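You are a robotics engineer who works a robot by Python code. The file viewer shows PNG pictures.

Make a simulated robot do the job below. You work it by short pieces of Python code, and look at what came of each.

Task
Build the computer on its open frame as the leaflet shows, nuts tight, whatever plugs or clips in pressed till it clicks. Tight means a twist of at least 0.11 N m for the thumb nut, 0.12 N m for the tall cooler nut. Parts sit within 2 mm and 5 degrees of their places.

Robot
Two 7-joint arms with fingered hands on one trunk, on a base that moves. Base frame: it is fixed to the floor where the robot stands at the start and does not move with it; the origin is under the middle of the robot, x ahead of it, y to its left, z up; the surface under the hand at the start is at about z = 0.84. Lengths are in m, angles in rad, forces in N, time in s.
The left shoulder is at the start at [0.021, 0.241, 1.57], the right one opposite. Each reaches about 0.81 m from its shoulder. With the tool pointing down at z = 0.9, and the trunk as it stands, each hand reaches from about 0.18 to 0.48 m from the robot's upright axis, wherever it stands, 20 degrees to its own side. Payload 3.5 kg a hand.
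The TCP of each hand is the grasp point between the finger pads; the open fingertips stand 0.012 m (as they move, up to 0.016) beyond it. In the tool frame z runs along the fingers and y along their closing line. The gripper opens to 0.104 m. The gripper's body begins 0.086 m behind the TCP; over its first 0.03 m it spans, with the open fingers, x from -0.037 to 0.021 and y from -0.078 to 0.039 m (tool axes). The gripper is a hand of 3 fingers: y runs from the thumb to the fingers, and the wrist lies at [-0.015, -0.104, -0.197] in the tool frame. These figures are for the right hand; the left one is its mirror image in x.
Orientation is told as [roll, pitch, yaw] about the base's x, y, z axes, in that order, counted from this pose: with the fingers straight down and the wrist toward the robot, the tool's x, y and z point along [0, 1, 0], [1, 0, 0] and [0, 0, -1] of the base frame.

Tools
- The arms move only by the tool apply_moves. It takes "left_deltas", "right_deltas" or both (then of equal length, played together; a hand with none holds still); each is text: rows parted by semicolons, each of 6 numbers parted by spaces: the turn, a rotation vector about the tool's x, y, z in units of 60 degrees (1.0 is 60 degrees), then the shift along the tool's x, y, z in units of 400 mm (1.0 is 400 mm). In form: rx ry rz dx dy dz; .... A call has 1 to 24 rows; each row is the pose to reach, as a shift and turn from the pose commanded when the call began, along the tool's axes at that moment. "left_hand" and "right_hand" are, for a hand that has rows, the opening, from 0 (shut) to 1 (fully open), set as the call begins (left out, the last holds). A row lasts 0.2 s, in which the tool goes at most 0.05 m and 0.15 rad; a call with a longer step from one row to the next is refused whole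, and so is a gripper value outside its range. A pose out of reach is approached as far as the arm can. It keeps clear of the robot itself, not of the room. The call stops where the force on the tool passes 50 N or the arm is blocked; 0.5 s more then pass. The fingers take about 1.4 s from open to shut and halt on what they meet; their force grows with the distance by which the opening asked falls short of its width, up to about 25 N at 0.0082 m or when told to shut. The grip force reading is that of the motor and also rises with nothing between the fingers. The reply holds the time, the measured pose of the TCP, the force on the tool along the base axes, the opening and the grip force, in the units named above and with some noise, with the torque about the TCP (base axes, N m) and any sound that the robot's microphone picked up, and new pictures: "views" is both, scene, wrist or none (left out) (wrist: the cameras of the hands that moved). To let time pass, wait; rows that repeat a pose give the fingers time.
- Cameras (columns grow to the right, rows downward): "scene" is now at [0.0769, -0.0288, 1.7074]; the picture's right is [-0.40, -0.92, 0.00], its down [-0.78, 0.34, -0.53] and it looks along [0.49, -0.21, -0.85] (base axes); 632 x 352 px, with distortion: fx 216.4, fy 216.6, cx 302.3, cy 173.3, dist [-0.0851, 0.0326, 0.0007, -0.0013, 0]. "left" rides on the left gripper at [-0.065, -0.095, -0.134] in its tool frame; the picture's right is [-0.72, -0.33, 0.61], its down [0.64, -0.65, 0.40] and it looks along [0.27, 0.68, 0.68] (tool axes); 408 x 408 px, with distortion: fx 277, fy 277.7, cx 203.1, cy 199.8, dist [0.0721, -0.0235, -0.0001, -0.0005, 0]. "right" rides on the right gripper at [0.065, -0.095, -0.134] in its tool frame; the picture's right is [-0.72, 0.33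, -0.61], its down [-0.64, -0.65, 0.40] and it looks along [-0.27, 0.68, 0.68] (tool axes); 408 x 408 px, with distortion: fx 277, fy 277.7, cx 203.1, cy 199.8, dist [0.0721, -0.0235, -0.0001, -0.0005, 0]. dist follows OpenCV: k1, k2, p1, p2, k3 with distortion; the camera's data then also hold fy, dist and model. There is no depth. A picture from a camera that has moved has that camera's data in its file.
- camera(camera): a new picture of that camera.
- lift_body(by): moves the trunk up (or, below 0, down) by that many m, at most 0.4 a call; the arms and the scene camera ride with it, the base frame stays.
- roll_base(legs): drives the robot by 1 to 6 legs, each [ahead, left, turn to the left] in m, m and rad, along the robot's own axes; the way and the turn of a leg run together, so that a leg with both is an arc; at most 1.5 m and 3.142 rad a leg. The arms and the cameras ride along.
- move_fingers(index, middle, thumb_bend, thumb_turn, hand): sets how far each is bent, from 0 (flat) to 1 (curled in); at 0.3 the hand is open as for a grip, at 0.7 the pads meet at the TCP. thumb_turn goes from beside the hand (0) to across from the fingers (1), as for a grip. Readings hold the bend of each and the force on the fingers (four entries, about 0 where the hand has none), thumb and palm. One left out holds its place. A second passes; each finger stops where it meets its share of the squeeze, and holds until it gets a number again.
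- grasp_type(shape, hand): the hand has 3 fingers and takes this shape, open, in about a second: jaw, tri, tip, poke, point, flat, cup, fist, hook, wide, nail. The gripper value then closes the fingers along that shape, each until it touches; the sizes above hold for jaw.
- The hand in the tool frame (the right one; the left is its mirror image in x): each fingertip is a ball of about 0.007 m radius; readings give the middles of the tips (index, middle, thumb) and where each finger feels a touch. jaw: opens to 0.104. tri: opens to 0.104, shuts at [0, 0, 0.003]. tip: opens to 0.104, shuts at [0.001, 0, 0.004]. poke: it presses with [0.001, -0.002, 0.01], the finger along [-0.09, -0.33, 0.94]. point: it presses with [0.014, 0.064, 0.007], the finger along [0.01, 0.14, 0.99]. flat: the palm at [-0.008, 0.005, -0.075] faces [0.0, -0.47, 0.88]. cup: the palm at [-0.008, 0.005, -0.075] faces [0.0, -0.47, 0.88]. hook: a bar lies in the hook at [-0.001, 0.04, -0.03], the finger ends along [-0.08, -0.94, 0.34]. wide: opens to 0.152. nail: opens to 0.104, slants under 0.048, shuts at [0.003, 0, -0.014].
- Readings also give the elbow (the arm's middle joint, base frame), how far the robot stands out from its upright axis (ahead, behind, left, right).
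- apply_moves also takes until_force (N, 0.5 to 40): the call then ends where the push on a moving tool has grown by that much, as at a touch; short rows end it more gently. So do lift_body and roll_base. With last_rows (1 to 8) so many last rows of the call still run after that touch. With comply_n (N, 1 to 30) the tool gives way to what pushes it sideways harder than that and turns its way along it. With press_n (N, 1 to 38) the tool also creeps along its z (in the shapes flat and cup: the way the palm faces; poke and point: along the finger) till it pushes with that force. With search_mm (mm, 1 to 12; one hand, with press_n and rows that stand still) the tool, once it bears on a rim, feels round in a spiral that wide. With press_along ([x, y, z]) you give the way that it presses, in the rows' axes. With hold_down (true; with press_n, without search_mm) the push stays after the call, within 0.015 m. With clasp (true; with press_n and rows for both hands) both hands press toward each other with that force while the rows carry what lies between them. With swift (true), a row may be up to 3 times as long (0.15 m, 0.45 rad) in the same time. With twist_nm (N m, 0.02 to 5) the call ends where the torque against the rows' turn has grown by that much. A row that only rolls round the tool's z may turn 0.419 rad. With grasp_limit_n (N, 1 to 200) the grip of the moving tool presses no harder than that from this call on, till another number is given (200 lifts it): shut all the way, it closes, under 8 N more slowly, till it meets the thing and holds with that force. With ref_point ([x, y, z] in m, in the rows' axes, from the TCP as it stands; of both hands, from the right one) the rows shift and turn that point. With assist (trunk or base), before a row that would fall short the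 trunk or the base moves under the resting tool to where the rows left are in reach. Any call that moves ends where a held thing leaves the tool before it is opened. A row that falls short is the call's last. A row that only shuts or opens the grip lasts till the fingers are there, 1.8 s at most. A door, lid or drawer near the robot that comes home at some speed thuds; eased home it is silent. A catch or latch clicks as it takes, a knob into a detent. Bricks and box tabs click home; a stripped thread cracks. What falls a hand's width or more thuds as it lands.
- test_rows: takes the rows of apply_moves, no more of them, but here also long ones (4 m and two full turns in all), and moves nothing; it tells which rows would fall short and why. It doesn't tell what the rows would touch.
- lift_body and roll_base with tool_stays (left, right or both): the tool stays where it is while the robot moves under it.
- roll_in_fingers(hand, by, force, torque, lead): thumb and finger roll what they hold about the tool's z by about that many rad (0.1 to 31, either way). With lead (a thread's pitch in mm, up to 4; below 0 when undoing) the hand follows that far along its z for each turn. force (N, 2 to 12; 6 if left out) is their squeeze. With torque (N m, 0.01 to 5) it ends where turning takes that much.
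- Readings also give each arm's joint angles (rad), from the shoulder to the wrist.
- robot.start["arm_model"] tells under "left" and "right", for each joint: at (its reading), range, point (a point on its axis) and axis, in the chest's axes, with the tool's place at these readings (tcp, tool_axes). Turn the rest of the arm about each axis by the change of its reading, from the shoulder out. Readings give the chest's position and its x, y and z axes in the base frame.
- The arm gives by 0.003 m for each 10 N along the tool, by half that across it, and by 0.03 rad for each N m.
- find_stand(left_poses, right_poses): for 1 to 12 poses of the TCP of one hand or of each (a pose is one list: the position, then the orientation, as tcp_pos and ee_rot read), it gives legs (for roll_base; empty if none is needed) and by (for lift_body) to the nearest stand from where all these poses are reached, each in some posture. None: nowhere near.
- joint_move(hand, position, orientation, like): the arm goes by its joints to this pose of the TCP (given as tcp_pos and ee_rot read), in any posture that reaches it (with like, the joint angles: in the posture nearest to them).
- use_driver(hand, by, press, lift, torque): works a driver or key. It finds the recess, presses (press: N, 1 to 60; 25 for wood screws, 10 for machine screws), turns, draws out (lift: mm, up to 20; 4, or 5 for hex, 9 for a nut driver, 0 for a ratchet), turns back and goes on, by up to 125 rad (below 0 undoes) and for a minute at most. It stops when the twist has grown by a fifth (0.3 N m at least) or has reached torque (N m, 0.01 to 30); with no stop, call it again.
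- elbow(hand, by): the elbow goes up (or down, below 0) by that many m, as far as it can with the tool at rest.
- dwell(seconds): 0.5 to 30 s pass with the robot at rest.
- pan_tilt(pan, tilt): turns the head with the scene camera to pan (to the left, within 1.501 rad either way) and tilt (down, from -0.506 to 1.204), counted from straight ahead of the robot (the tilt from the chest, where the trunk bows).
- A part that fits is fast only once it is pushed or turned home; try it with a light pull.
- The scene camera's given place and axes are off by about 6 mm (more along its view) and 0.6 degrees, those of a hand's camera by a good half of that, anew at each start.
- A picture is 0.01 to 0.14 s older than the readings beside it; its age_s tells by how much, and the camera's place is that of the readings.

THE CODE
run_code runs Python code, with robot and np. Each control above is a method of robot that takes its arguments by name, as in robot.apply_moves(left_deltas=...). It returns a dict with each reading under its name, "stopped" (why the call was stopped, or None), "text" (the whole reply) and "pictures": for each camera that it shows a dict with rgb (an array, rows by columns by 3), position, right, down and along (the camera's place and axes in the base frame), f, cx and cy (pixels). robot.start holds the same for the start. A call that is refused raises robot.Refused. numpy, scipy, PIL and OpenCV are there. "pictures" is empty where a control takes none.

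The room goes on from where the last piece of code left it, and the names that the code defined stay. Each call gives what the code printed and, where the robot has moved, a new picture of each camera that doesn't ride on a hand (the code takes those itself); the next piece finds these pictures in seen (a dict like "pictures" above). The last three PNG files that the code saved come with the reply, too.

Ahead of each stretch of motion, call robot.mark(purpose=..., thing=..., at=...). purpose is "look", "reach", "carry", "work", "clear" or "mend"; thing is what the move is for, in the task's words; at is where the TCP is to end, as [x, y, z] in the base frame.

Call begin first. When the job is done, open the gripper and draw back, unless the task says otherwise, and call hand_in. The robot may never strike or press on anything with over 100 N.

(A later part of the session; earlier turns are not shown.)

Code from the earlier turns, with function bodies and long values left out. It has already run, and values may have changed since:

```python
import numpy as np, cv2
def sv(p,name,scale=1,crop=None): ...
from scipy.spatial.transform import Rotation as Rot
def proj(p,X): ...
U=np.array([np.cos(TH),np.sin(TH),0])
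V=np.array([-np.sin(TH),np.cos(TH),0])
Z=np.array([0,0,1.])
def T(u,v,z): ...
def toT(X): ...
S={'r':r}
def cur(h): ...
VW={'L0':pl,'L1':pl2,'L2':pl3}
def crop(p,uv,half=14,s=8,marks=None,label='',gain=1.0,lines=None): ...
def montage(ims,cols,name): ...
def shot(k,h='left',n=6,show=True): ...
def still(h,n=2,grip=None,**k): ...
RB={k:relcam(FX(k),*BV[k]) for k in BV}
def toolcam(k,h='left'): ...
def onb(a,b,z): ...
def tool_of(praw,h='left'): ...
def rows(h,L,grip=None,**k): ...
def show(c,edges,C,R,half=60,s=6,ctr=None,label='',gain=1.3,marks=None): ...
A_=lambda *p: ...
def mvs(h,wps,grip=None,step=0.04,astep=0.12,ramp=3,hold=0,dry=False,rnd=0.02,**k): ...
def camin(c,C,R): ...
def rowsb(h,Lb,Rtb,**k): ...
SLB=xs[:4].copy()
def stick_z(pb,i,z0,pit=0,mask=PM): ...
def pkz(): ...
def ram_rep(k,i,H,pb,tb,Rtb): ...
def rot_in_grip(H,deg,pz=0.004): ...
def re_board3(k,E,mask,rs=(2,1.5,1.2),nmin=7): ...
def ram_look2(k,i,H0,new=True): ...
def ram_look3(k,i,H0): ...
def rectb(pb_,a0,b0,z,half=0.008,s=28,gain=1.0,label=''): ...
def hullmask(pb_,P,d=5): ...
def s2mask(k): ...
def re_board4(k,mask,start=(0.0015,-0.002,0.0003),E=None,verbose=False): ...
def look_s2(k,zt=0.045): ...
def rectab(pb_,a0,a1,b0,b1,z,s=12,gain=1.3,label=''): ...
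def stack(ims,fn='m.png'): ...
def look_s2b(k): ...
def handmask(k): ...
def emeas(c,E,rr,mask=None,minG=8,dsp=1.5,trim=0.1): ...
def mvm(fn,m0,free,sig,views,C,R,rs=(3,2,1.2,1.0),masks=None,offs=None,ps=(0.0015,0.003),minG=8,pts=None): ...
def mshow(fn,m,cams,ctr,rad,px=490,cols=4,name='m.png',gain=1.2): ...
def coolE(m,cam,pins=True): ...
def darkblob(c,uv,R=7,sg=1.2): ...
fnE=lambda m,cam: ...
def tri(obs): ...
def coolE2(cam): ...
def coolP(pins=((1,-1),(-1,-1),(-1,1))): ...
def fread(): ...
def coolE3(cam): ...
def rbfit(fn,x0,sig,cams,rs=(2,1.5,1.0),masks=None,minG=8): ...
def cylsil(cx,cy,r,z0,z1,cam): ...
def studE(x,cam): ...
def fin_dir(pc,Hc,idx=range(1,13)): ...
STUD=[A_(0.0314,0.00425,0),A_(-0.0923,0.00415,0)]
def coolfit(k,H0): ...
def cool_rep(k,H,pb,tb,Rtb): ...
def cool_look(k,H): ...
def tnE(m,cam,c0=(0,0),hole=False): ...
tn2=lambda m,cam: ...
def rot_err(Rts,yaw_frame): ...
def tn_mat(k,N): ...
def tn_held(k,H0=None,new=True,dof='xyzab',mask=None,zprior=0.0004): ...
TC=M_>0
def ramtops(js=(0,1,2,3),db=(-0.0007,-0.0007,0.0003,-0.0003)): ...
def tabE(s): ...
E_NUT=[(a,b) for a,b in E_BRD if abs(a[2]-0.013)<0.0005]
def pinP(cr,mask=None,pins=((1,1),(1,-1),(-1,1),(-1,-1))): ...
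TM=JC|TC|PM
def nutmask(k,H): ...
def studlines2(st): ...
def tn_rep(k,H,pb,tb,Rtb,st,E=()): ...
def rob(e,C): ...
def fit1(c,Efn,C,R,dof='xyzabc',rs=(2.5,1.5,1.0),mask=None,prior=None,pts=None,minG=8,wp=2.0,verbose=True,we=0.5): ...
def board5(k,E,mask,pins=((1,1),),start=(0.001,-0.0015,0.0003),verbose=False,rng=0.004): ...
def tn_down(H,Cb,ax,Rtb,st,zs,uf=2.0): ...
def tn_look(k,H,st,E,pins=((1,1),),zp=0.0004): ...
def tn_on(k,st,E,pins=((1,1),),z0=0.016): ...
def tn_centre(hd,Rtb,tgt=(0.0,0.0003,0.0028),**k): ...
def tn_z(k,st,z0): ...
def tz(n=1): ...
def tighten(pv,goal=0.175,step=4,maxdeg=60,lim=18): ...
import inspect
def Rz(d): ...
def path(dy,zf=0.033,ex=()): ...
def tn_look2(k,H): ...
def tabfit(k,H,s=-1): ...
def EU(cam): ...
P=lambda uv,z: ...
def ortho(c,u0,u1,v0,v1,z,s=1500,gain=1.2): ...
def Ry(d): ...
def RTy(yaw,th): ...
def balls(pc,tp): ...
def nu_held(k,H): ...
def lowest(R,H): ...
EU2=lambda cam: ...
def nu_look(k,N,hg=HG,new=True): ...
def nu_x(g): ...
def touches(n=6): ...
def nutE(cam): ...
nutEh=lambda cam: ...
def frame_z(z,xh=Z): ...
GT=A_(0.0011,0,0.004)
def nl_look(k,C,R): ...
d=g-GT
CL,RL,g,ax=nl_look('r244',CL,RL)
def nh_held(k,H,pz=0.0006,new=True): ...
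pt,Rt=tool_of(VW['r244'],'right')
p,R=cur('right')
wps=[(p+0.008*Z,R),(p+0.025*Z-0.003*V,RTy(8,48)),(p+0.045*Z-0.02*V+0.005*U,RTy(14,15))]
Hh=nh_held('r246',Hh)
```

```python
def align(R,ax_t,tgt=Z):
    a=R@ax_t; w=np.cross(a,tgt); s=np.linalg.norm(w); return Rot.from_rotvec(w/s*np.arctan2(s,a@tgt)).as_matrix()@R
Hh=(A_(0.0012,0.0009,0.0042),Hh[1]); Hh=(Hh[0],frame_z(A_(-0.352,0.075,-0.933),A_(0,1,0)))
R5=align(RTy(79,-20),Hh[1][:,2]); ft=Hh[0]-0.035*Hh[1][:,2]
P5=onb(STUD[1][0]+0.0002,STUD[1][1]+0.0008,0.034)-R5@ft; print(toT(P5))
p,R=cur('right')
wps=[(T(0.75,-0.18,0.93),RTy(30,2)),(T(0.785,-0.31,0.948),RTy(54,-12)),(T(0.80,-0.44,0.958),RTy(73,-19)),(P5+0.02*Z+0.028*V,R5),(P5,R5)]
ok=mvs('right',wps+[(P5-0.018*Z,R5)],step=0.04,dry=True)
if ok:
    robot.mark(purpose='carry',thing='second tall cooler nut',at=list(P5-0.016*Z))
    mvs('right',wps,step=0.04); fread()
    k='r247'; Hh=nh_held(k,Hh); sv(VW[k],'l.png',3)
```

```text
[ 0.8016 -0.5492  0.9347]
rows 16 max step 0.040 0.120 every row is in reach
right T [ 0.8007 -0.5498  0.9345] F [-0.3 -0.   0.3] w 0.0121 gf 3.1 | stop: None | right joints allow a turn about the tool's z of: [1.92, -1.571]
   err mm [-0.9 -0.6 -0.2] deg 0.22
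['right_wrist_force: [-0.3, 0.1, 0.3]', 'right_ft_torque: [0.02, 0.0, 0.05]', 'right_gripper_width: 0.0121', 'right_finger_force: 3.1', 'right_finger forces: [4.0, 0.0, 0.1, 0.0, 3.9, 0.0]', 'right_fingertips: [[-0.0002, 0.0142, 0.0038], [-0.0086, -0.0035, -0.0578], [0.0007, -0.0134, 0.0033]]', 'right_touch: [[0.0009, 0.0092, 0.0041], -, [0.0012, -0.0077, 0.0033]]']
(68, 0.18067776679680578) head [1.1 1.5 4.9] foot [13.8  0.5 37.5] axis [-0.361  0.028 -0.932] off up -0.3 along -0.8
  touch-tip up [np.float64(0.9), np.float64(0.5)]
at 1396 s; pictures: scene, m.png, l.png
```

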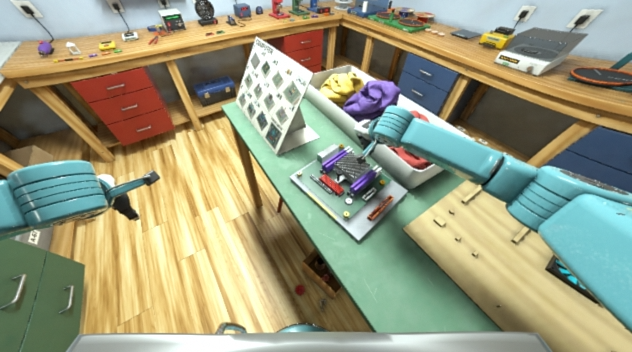

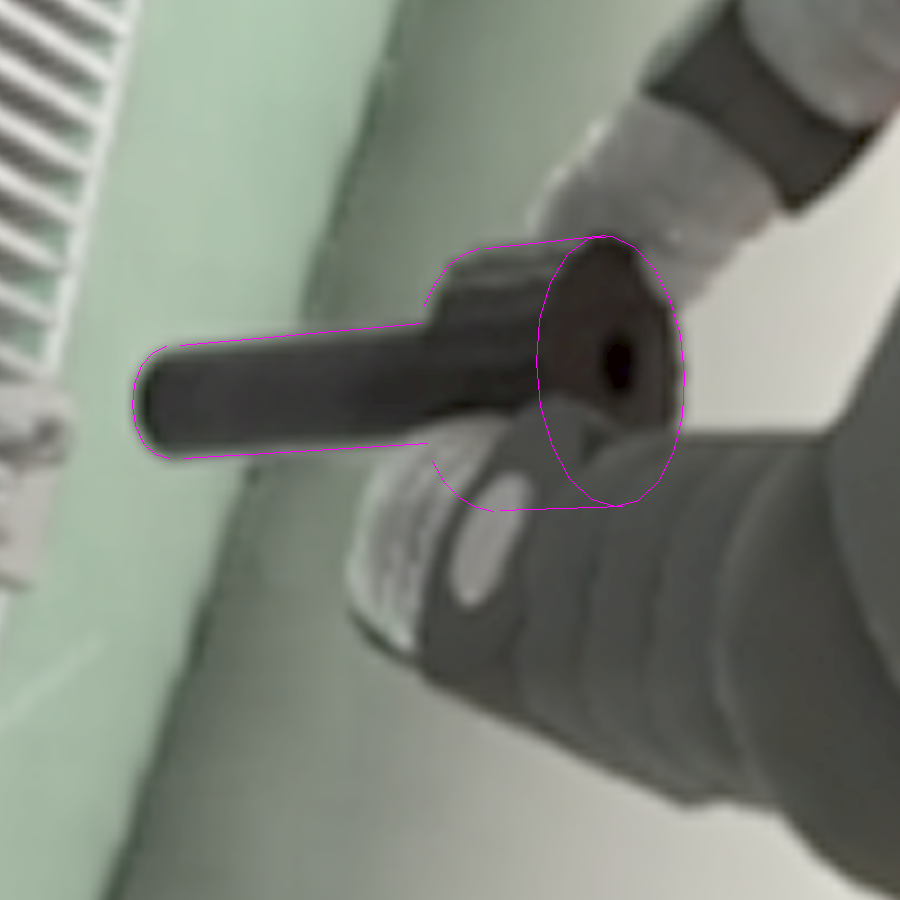

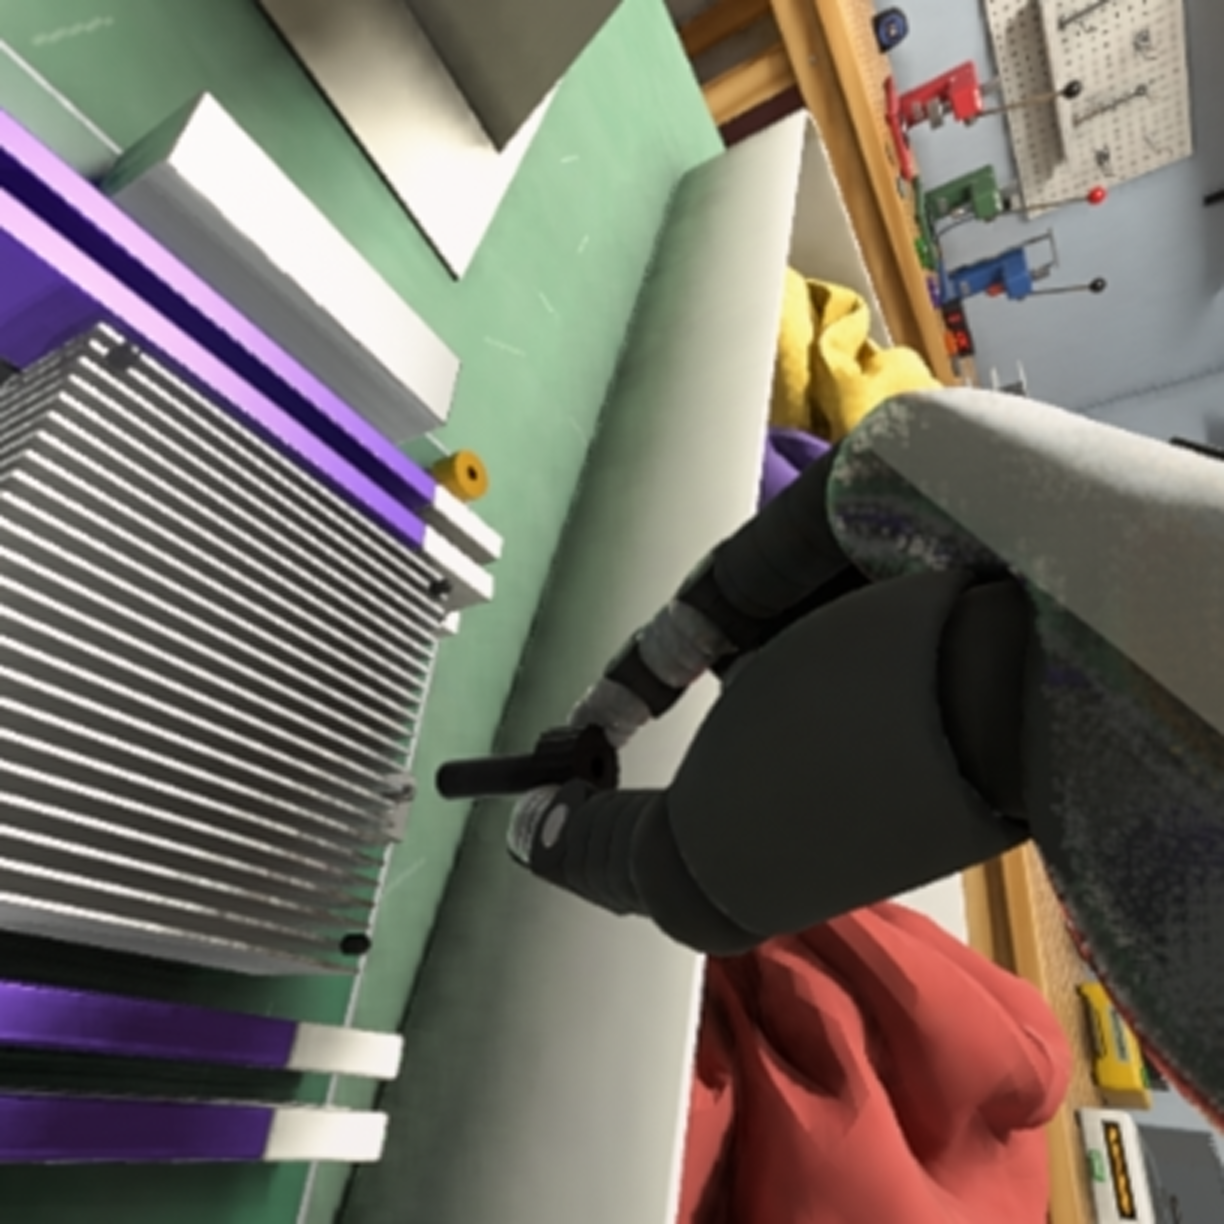

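```python
EB3=ramtops()+E_NUT
def hmask(k,H): return hullmask(toolcam(k,'right'),[H[0]+H[1]@A_(r*np.cos(t),r*np.sin(t),z) for t in np.linspace(0,6.28,12) for r,z in((0.0042,-0.035),(0.009,-0.005),(0.009,0.005))],5)
pb,tb,Rtb=board5('r247',EB3,TM|hmask('r247',Hh),pins=(),start=(0.001,0.0003,0.0005),rng=0.005)
vs=['r226','r229','r230','r234','r235','r247']
def backE(m,cam):
    E=[]
    for j in range(4):
        b=SLB[j]+m['b%d'%j]; a0=m['a%d'%j]; z=m['z']; w=m['w']
        for s in(1,-1): E+=[(A_(x0,b+s*w,z),A_(x0+0.0316,b+s*w,z)) for x0 in np.linspace(-0.093,0.0,4)]
        E+=[(A_(a0,b-w,z),A_(a0,b+w,z)),(A_(a0+m['l'],b-w,z),A_(a0+m['l'],b+w,z))]
    return E
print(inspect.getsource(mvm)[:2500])
ims=[]
for kk in vs:
    if kk!='r247': board5(kk,EB3,TM,pins=(),start=(0.001,0.0003,0.0005),rng=0.005)
    pb_=RB[kk]; X=STUD[1]+A_(0,0,0.02)
    ims+=[show(pb_,studlines2(1)(pb_['position']),np.zeros(3),np.eye(3),13,24,ctr=X,gain=1.1)]
montage(ims,3,'m.png')
```

```text
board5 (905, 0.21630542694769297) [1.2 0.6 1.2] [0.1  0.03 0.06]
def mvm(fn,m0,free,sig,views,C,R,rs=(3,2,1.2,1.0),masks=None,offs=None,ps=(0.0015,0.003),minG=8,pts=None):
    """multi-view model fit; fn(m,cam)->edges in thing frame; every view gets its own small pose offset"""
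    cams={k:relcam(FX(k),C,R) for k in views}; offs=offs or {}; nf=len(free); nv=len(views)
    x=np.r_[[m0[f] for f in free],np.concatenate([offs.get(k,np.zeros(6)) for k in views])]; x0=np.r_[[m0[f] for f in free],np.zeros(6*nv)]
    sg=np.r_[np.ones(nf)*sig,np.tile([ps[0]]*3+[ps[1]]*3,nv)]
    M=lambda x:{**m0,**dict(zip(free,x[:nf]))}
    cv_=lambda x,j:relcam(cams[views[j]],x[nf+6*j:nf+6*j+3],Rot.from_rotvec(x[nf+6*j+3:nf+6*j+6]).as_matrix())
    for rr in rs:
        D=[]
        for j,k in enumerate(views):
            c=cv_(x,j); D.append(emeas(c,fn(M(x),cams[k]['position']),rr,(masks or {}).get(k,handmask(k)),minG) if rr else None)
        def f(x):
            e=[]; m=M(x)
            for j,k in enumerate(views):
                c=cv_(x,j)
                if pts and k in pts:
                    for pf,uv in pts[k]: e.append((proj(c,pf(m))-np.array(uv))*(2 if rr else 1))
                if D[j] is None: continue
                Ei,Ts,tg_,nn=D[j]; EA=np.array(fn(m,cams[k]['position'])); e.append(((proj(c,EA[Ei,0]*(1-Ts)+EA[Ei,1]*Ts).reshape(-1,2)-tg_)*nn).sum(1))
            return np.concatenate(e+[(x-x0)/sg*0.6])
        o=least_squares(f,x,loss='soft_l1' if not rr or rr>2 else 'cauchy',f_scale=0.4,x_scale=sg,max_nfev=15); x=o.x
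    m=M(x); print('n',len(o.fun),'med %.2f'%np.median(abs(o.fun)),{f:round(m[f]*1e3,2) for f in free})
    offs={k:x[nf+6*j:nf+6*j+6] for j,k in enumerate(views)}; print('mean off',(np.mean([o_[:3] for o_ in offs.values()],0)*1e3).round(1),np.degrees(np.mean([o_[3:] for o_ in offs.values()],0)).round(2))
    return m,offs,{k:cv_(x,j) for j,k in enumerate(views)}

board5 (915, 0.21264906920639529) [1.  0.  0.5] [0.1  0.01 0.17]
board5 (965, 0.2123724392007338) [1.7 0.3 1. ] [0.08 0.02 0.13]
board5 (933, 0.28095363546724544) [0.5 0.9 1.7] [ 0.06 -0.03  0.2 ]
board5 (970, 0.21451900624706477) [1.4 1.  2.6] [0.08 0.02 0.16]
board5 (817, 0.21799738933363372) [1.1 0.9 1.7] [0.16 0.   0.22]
at 1396 s; pictures: m.png
```

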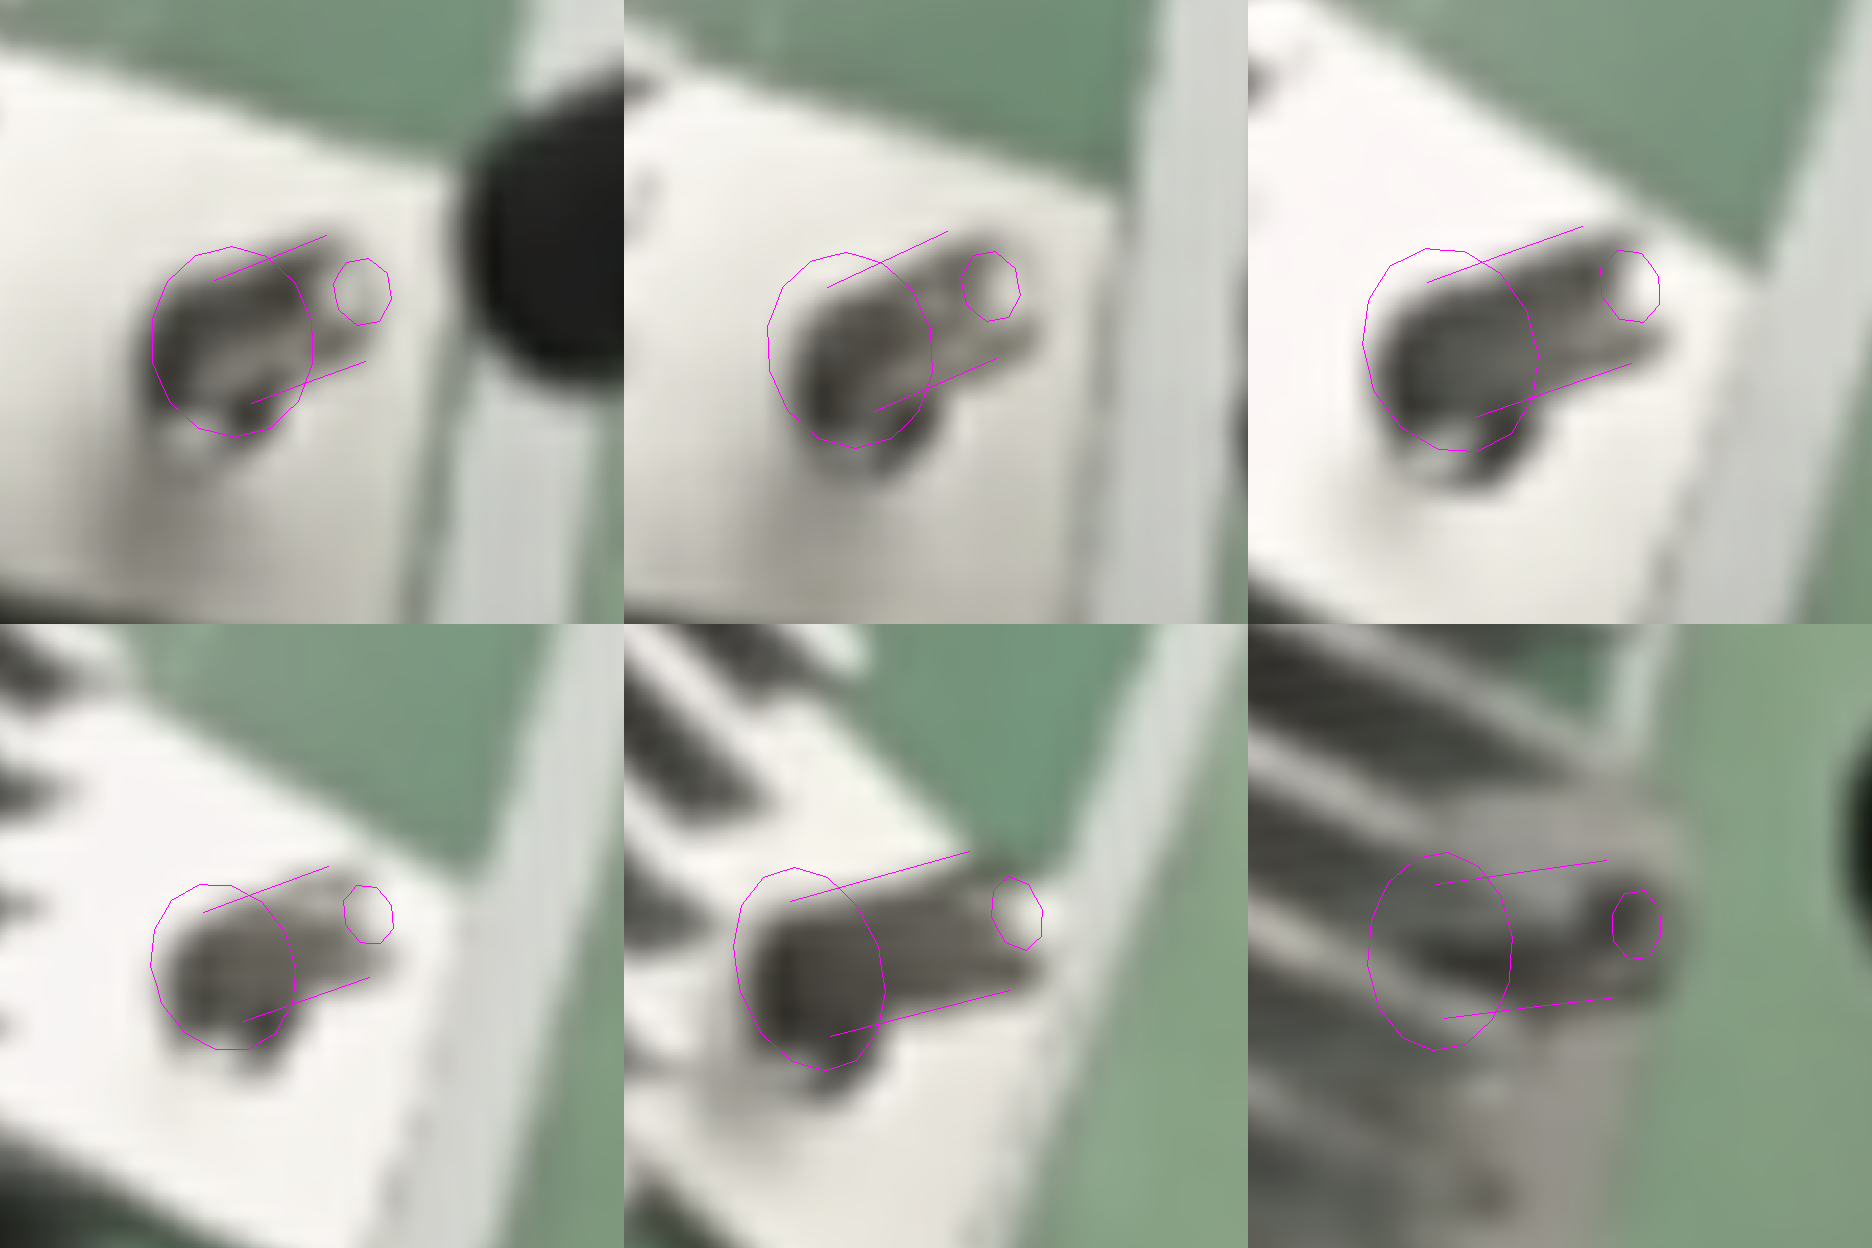

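```python
SB=STUD[1]+A_(-0.0001,0.00035,0)
def nh_rep(k,H,pb,tb,Rtb):
    hd=tb+Rtb@H[0]; ax=Rtb@H[1][:,2]; ft=hd-0.035*ax; print('foot-stud',((ft-SB)*1e3).round(1),'lean',np.degrees(ax[:2]).round(1))
    Rb=Rtb@H[1]; En=[(hd+Rb@A,hd+Rb@B) for A,B in nutEh(camin(pb,hd,Rb))]; X=SB+A_(0,0,0.027); St=[(A+SB-STUD[1],B+SB-STUD[1]) for A,B in studlines2(1)(pb['position'])]
    montage([show(pb,En+St,np.zeros(3),np.eye(3),24,18,ctr=X,gain=1.5),crop(pb,proj(pb,X),24,18,gain=1.5)],2,'m.png'); return ft,ax
def nh_look(k,H):
    H=nh_held(k,H); pb,tb,Rtb=board5(k,EB3,TM|hmask(k,H),pins=(),start=(0.001,0.0005,0.001),rng=0.004); ft,ax=nh_rep(k,H,pb,tb,Rtb); return H,ft,ax,Rtb,tb
def nh_down(H,ft,ax,Rtb,zs,**k):
    d=SB-ft; w=Rtb.T@np.degrees(A_(ax[1],-ax[0],0))
    return rows('right',[(*w,*(Rtb.T@A_(d[0],d[1],z-ft[2]))) for z in zs],ref_point=list(H[0]-0.035*H[1][:,2]),**k)
pb,tb,Rtb=board5('r247',EB3,TM|hmask('r247',Hh),pins=(),start=(0.001,0.0003,0.0005),rng=0.005)
ft,ax=nh_rep('r247',Hh,pb,tb,Rtb)
nh_down(Hh,ft,ax,Rtb,[0.031,0.028,0.026,0.0255,0.0255]); fread()
Hh,ft,ax,Rtb,tb=nh_look('r248',Hh)
```

```text
board5 (905, 0.21630542694769297) [1.2 0.6 1.2] [0.1  0.03 0.06]
foot-stud [-1.3 -2.3 33. ] lean [0.6 2.9]
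right T [ 0.7994 -0.5495  0.9277] F [-0.3 -0.1  0.9] w 0.0109 gf 2.7 | stop: None | right joints allow a turn about the tool's z of: [1.745, -1.396]
['right_wrist_force: [-0.3, 0.0, 0.9]', 'right_ft_torque: [0.0, 0.0, -0.01]', 'right_gripper_width: 0.0109', 'right_finger_force: 2.7', 'right_finger forces: [3.0, 0.0, 0.0, 0.0, 3.0, 0.0]', 'right_fingertips: [[-0.0002, 0.0142, 0.0038], [-0.0084, -0.0035, -0.0551], [0.0007, -0.0134, 0.0033]]', 'right_touch: [[-0.0013, 0.0108, 0.0046], -, [0.0011, -0.0068, 0.0039]]']
(70, 0.117468392862188) head [0.9 1.8 5.3] foot [13.5  0.3 38. ] axis [-0.358  0.042 -0.933] off up -0.6 along -1.1
  touch-tip up [np.float64(-1.3), np.float64(0.2)]
board5 (937, 0.2201350184259624) [ 1.7 -0.2  1.7] [0.13 0.01 0.12]
foot-stud [-2.8  0.2 25.2] lean [-0.4 -0.4]
at 1397 s; pictures: scene, m.png
```

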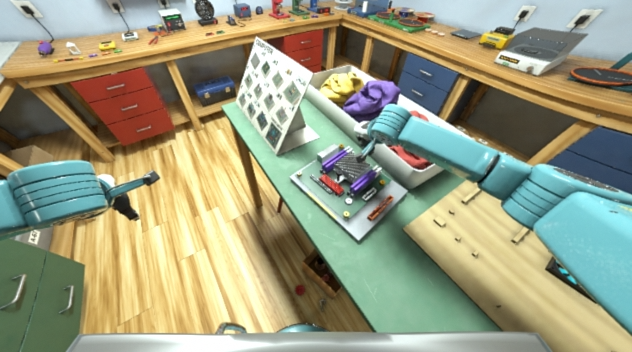

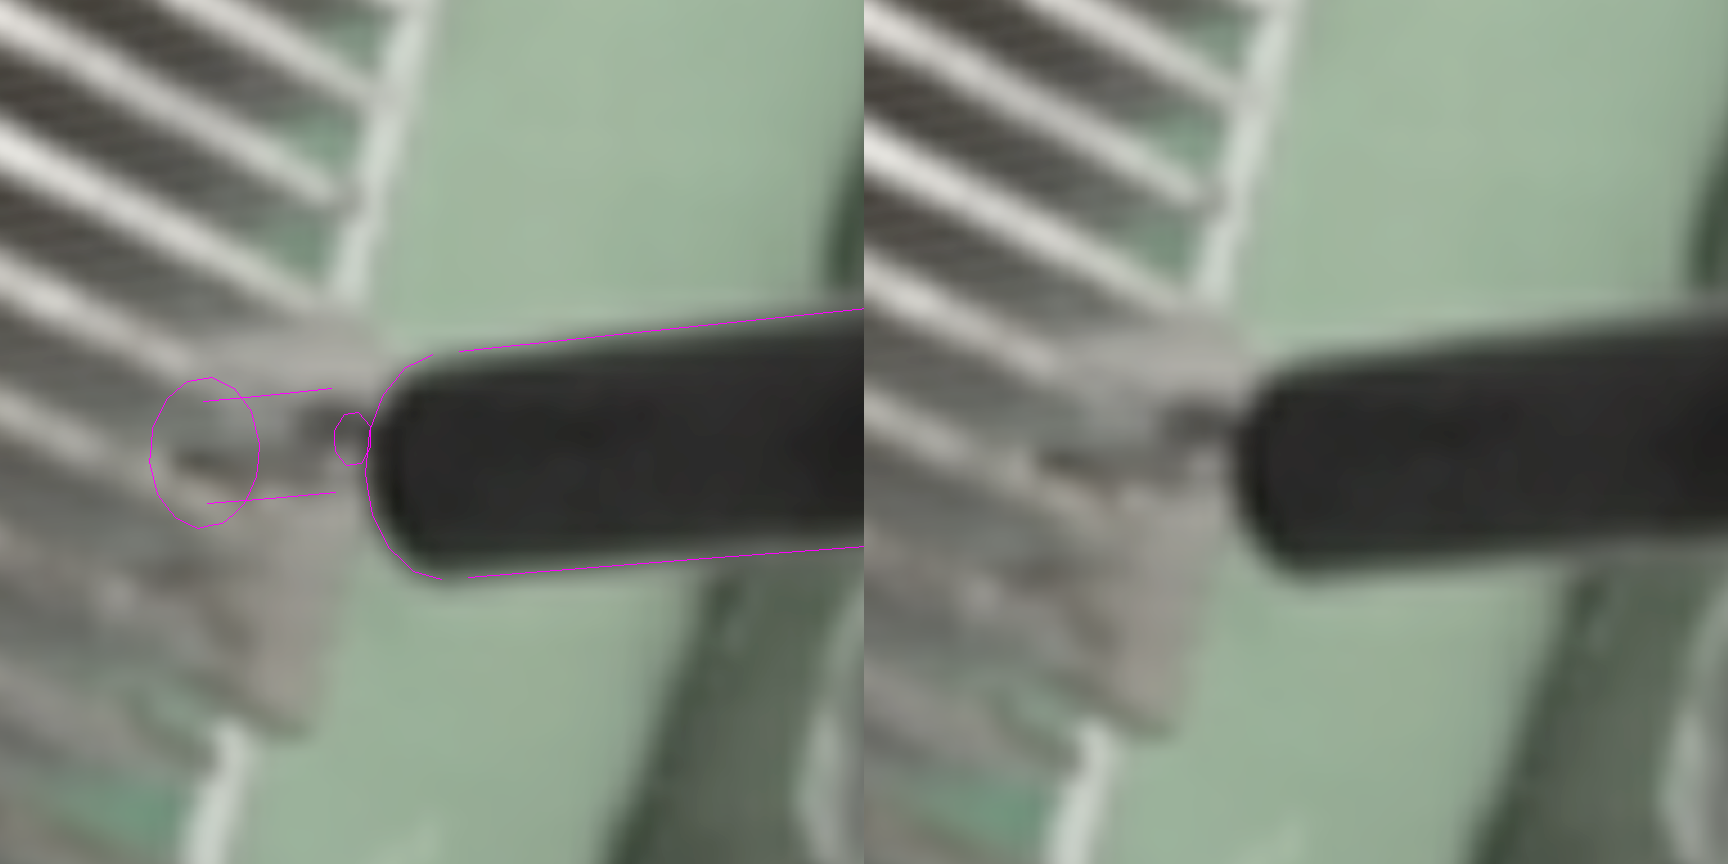

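```python
_nh=nh_held
def nh_held(k,H,new=True):
    if new: shot(k,'right',n=8,show=False)
    pc=toolcam(k,'right'); cam=pc['position']; tp=np.array(S['r']['right_fingertips']); y=(tp[0,1]+tp[2,1])/2+0.0007
    C,R=H
    for it in range(2):
        d=C-cam; C=cam+d*(y-cam[1])/d[1]; d/=np.linalg.norm(d)
        Rr=frame_z(d,A_(0,1,0)); Q=Rr.T@R       # fit in ray axes: depth stays
        Ef=lambda cm:[(Q@A,Q@B) for A,B in nutEh(Q.T@cm)]
        C,Rn=fit1(pc,Ef,C,Rr,'xyabc',rs=(2.5,1.5,1.0),prior=[0.002,0.002,0.04,0.04,0.04],mask=TC,minG=12,verbose=False); R=Rn@Q
    R=frame_z(R[:,2],A_(0,1,0)); up=np.cross(A_(0,1,0),-R[:,2])
    print(fit1.q,'head',(C*1e3).round(1),'foot',((C-0.035*R[:,2])*1e3).round(1),'axis',R[:,2].round(3),'off up %.1f along %.1f'%((C-GT)@up*1e3,(C-GT)@R[:,2]*1e3)); return C,R
Hh=nh_held('r248',Hh,new=False); ft,ax=nh_rep('r248',Hh,RB['r248'],tb,Rtb)
nh_down(Hh,ft,ax*0,Rtb,[0.0255,0.0252,0.025]); fread()
Hh,ft,ax,Rtb,tb=nh_look('r249',Hh)
```

```text
(70, 0.15754870626257977) head [1.3 1.1 4.5] foot [13.7 -0.  37.3] axis [-0.352  0.031 -0.936] off up 0.0 along -0.6
foot-stud [-2.3  0.5 25.7] lean [0.2 0.1]
right T [ 0.8018 -0.5489  0.9267] F [ 0.3 -0.6 -1.3] w 0.0108 gf 3.3 | stop: None | right joints allow a turn about the tool's z of: [1.745, -1.396]
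['right_wrist_force: [0.1, -0.7, -1.3]', 'right_ft_torque: [-0.01, 0.0, 0.02]', 'right_gripper_width: 0.0108', 'right_finger_force: 3.3', 'right_finger forces: [3.0, 0.0, 0.0, 0.0, 3.0, 0.0]', 'right_fingertips: [[-0.0002, 0.0142, 0.0038], [-0.0091, -0.0031, -0.0547], [0.0002, -0.0131, 0.0031]]', 'right_touch: [[-0.0003, 0.0082, 0.0042], -, [-0.0001, -0.007, 0.0042]]']
(69, 0.16786051436939645) head [0.6 1.3 5. ] foot [12.9 -0.5 37.7] axis [-0.35   0.052 -0.935] off up -0.8 along -0.7
board5 (953, 0.2486408482997733) [0.4 0.  0.7] [ 0.11 -0.02  0.03]
foot-stud [-0.4  1.4 25.6] lean [-0.1 -1.1]
at 1398 s; pictures: scene, m.png
```

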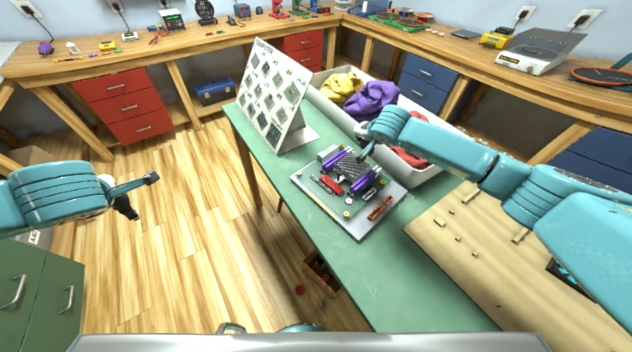

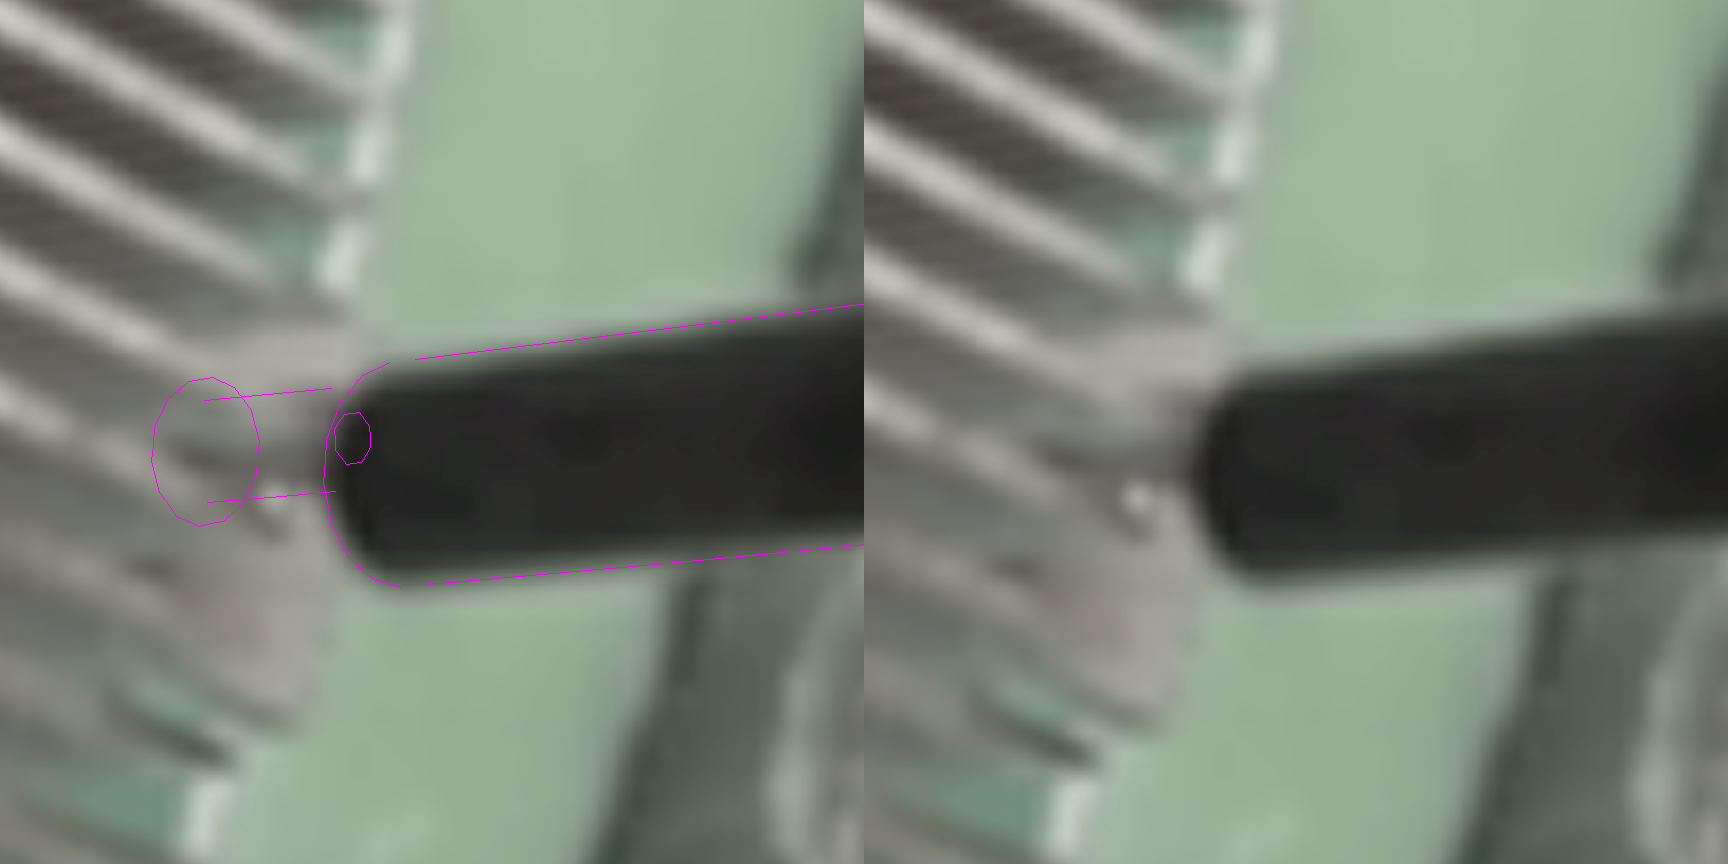

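```python
nh_down(Hh,ft,ax*0,Rtb,[0.025,0.0242,0.0238]); fread()
Hh,ft,ax,Rtb,tb=nh_look('r250',Hh)
if np.linalg.norm((ft-SB)[:2])<0.0007:
    nh_down(Hh,ft,ax*0,Rtb,[ft[2]-0.0008*(i+1) for i in range(4)],until_force=2); fread()
    Hh,ft,ax,Rtb,tb=nh_look('r251',Hh)
```

```text
right T [ 0.8038 -0.5516  0.9264] F [ 0.7 -0.2  0.3] w 0.0108 gf 3.2 | stop: None | right joints allow a turn about the tool's z of: [1.745, -1.396]
['right_wrist_force: [0.6, -0.4, 0.3]', 'right_ft_torque: [0.01, -0.02, 0.01]', 'right_gripper_width: 0.0108', 'right_finger_force: 3.2', 'right_finger forces: [3.0, 0.1, 0.0, 0.0, 3.0, 0.0]', 'right_fingertips: [[-0.0002, 0.0142, 0.0038], [-0.0091, -0.0031, -0.0547], [0.0002, -0.0131, 0.0031]]', 'right_touch: [[-0.0002, 0.0094, 0.0047], -, [0.0005, -0.0074, 0.0034]]']
(69, 0.19165720642664208) head [0.6 1.3 4.9] foot [12.9 -0.5 37.6] axis [-0.349  0.05  -0.936] off up -0.7 along -0.6
board5 (955, 0.2284881764498161) [0.9 0.3 1. ] [ 0.09  0.   -0.06]
foot-stud [ 0.5 -0.8 24.3] lean [ 0.1 -1. ]
at 1398 s; pictures: scene, m.png
```

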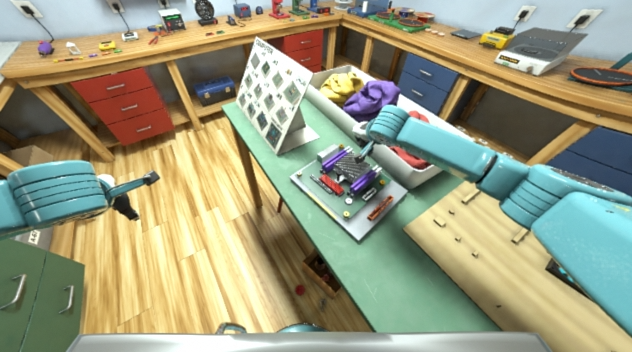

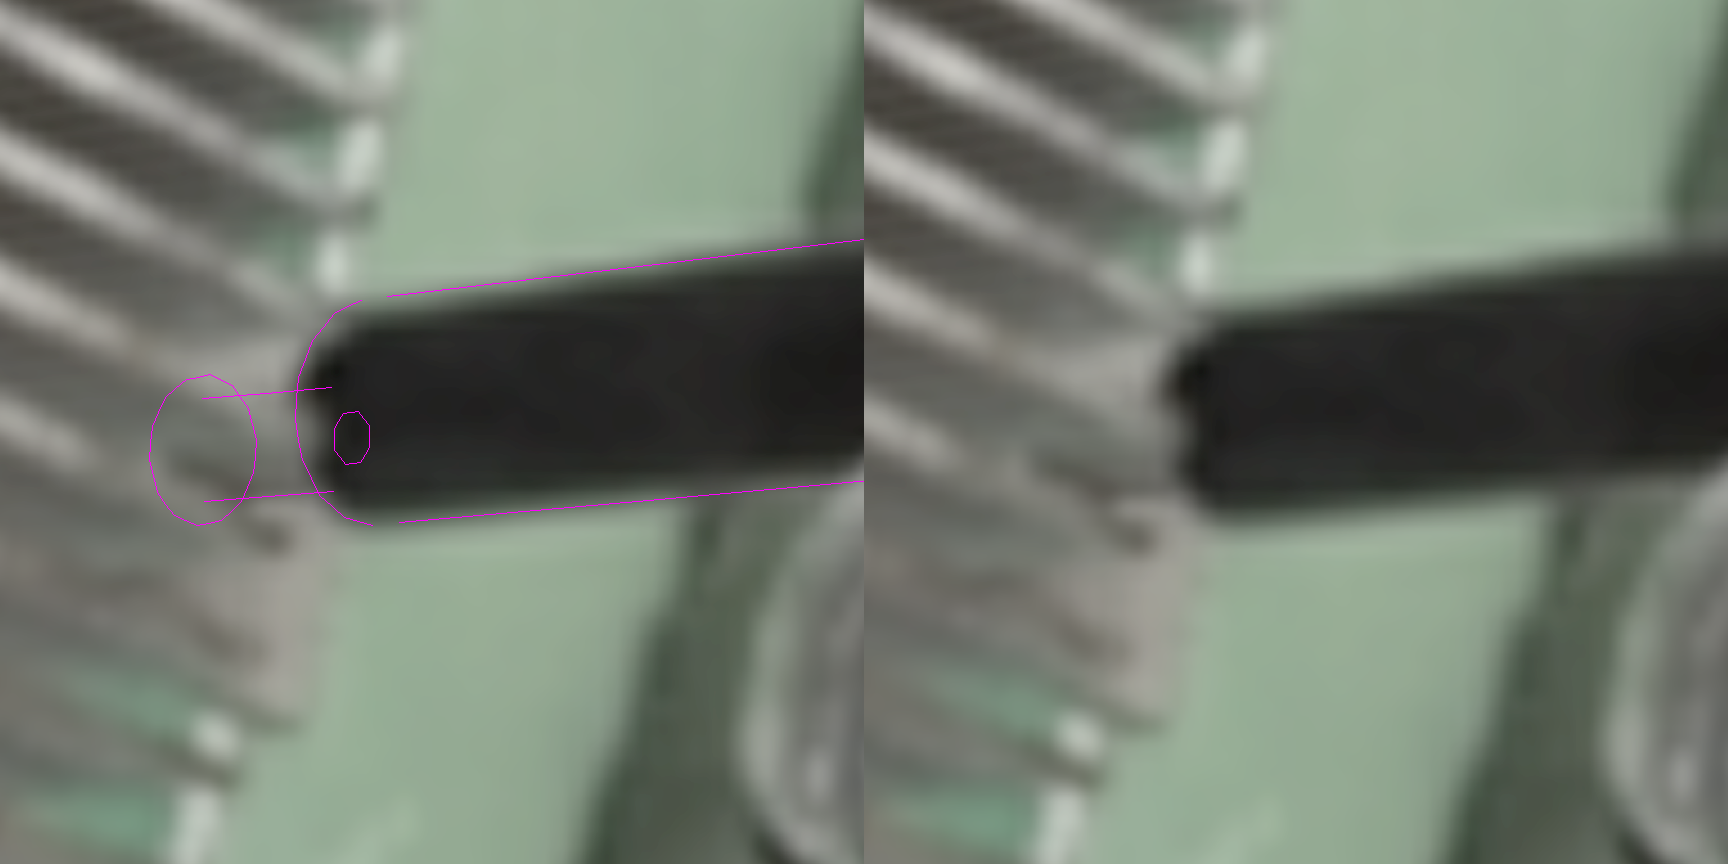

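```python
rowsb('right',[(-0.3,0.5,-z) for z in(0.3,0.9,1.6,2.3,3.0,3.6)],Rtb,until_force=2); fread()
Hh,ft,ax,Rtb,tb=nh_look('r251',Hh)
```

```text
right T [ 0.8044 -0.551   0.9223] F [-0.3  0.4 -1.2] w 0.0108 gf 3.3 | stop: None | right joints allow a turn about the tool's z of: [1.745, -1.396]
['right_wrist_force: [-0.1, 0.5, -1.2]', 'right_ft_torque: [0.01, 0.0, -0.05]', 'right_gripper_width: 0.0108', 'right_finger_force: 3.3', 'right_finger forces: [3.1, 0.0, 0.0, 0.0, 3.0, 0.0]', 'right_fingertips: [[-0.0002, 0.0142, 0.0038], [-0.0091, -0.0031, -0.0547], [0.0002, -0.0131, 0.0031]]', 'right_touch: [[0.0003, 0.0092, 0.0043], -, [-0.0003, -0.0065, 0.0044]]']
(66, 0.16147016948148246) head [0.5 1.2 5.2] foot [11.9 -0.1 38.3] axis [-0.326  0.038 -0.945] off up -1.0 along -0.9
board5 (944, 0.27050547388084145) [-0.5  0.3  2. ] [ 0.02 -0.04 -0.02]
foot-stud [-0.1 -0.8 22.2] lean [ 1.7 -0.9]
at 1400 s; pictures: scene, m.png
```

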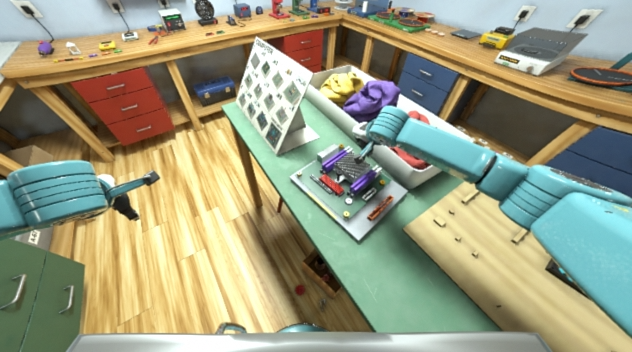

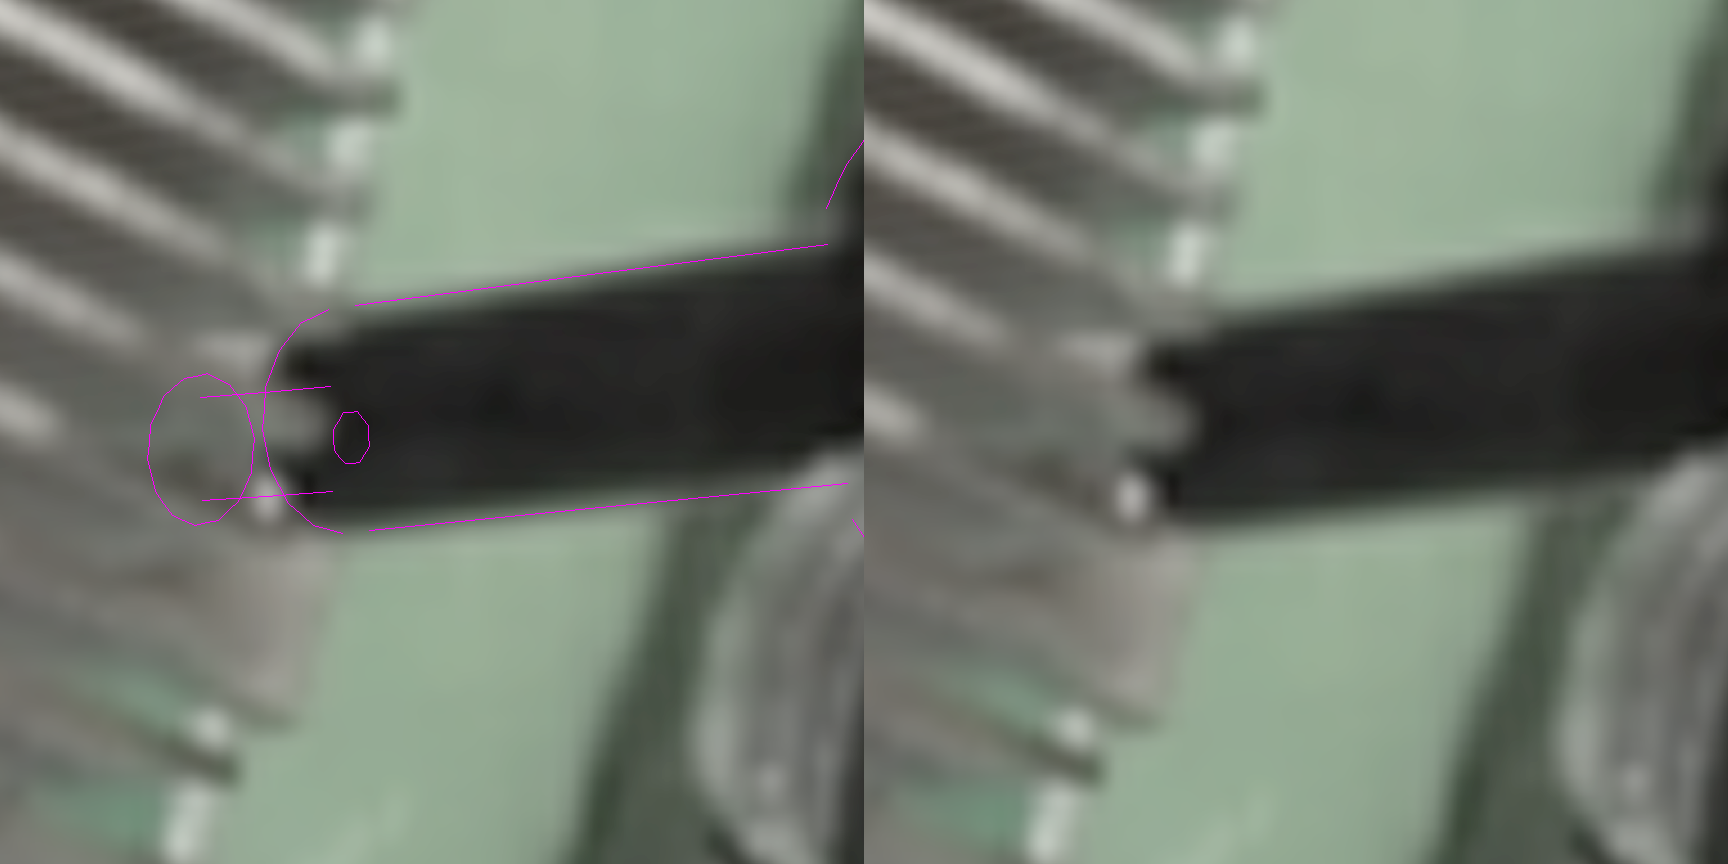

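```python
rowsb('right',[(-0.6,0.8,-z) for z in(0.4,1.1,1.8,2.5,3.2,3.9)],Rtb,until_force=2); fread()
Hh,ft,ax,Rtb,tb=nh_look('r252',Hh); print('head-stud',((ft+0.035*ax-SB)*1e3).round(1))
```

```text
right T [ 0.8025 -0.5489  0.9194] F [ 1.  -0.3  1.5] w 0.0108 gf 3.3 | stop: None | right joints allow a turn about the tool's z of: [1.745, -1.396]
['right_wrist_force: [0.9, -0.6, 1.5]', 'right_ft_torque: [0.02, -0.02, 0.0]', 'right_gripper_width: 0.0108', 'right_finger_force: 3.3', 'right_finger forces: [3.0, 0.0, 0.0, 0.0, 3.3, 0.0]', 'right_fingertips: [[-0.0002, 0.0142, 0.0038], [-0.0091, -0.0031, -0.0547], [0.0014, -0.0138, 0.0026]]', 'right_touch: [[-0.0008, 0.0093, 0.0041], -, [0.0004, -0.0076, 0.0035]]']
(66, 0.11605161721890353) head [1.2 0.8 4.4] foot [12.5  1.6 37.5] axis [-0.323 -0.022 -0.946] off up -0.1 along -0.4
board5 (977, 0.2838864222107767) [ 0.3 -0.4  0.2] [ 0.07 -0.06  0.08]
foot-stud [-1.8 -1.  18.1] lean [3.  2.3]
head-stud [ 0.1  0.4 53. ]
at 1402 s; pictures: scene, m.png
```

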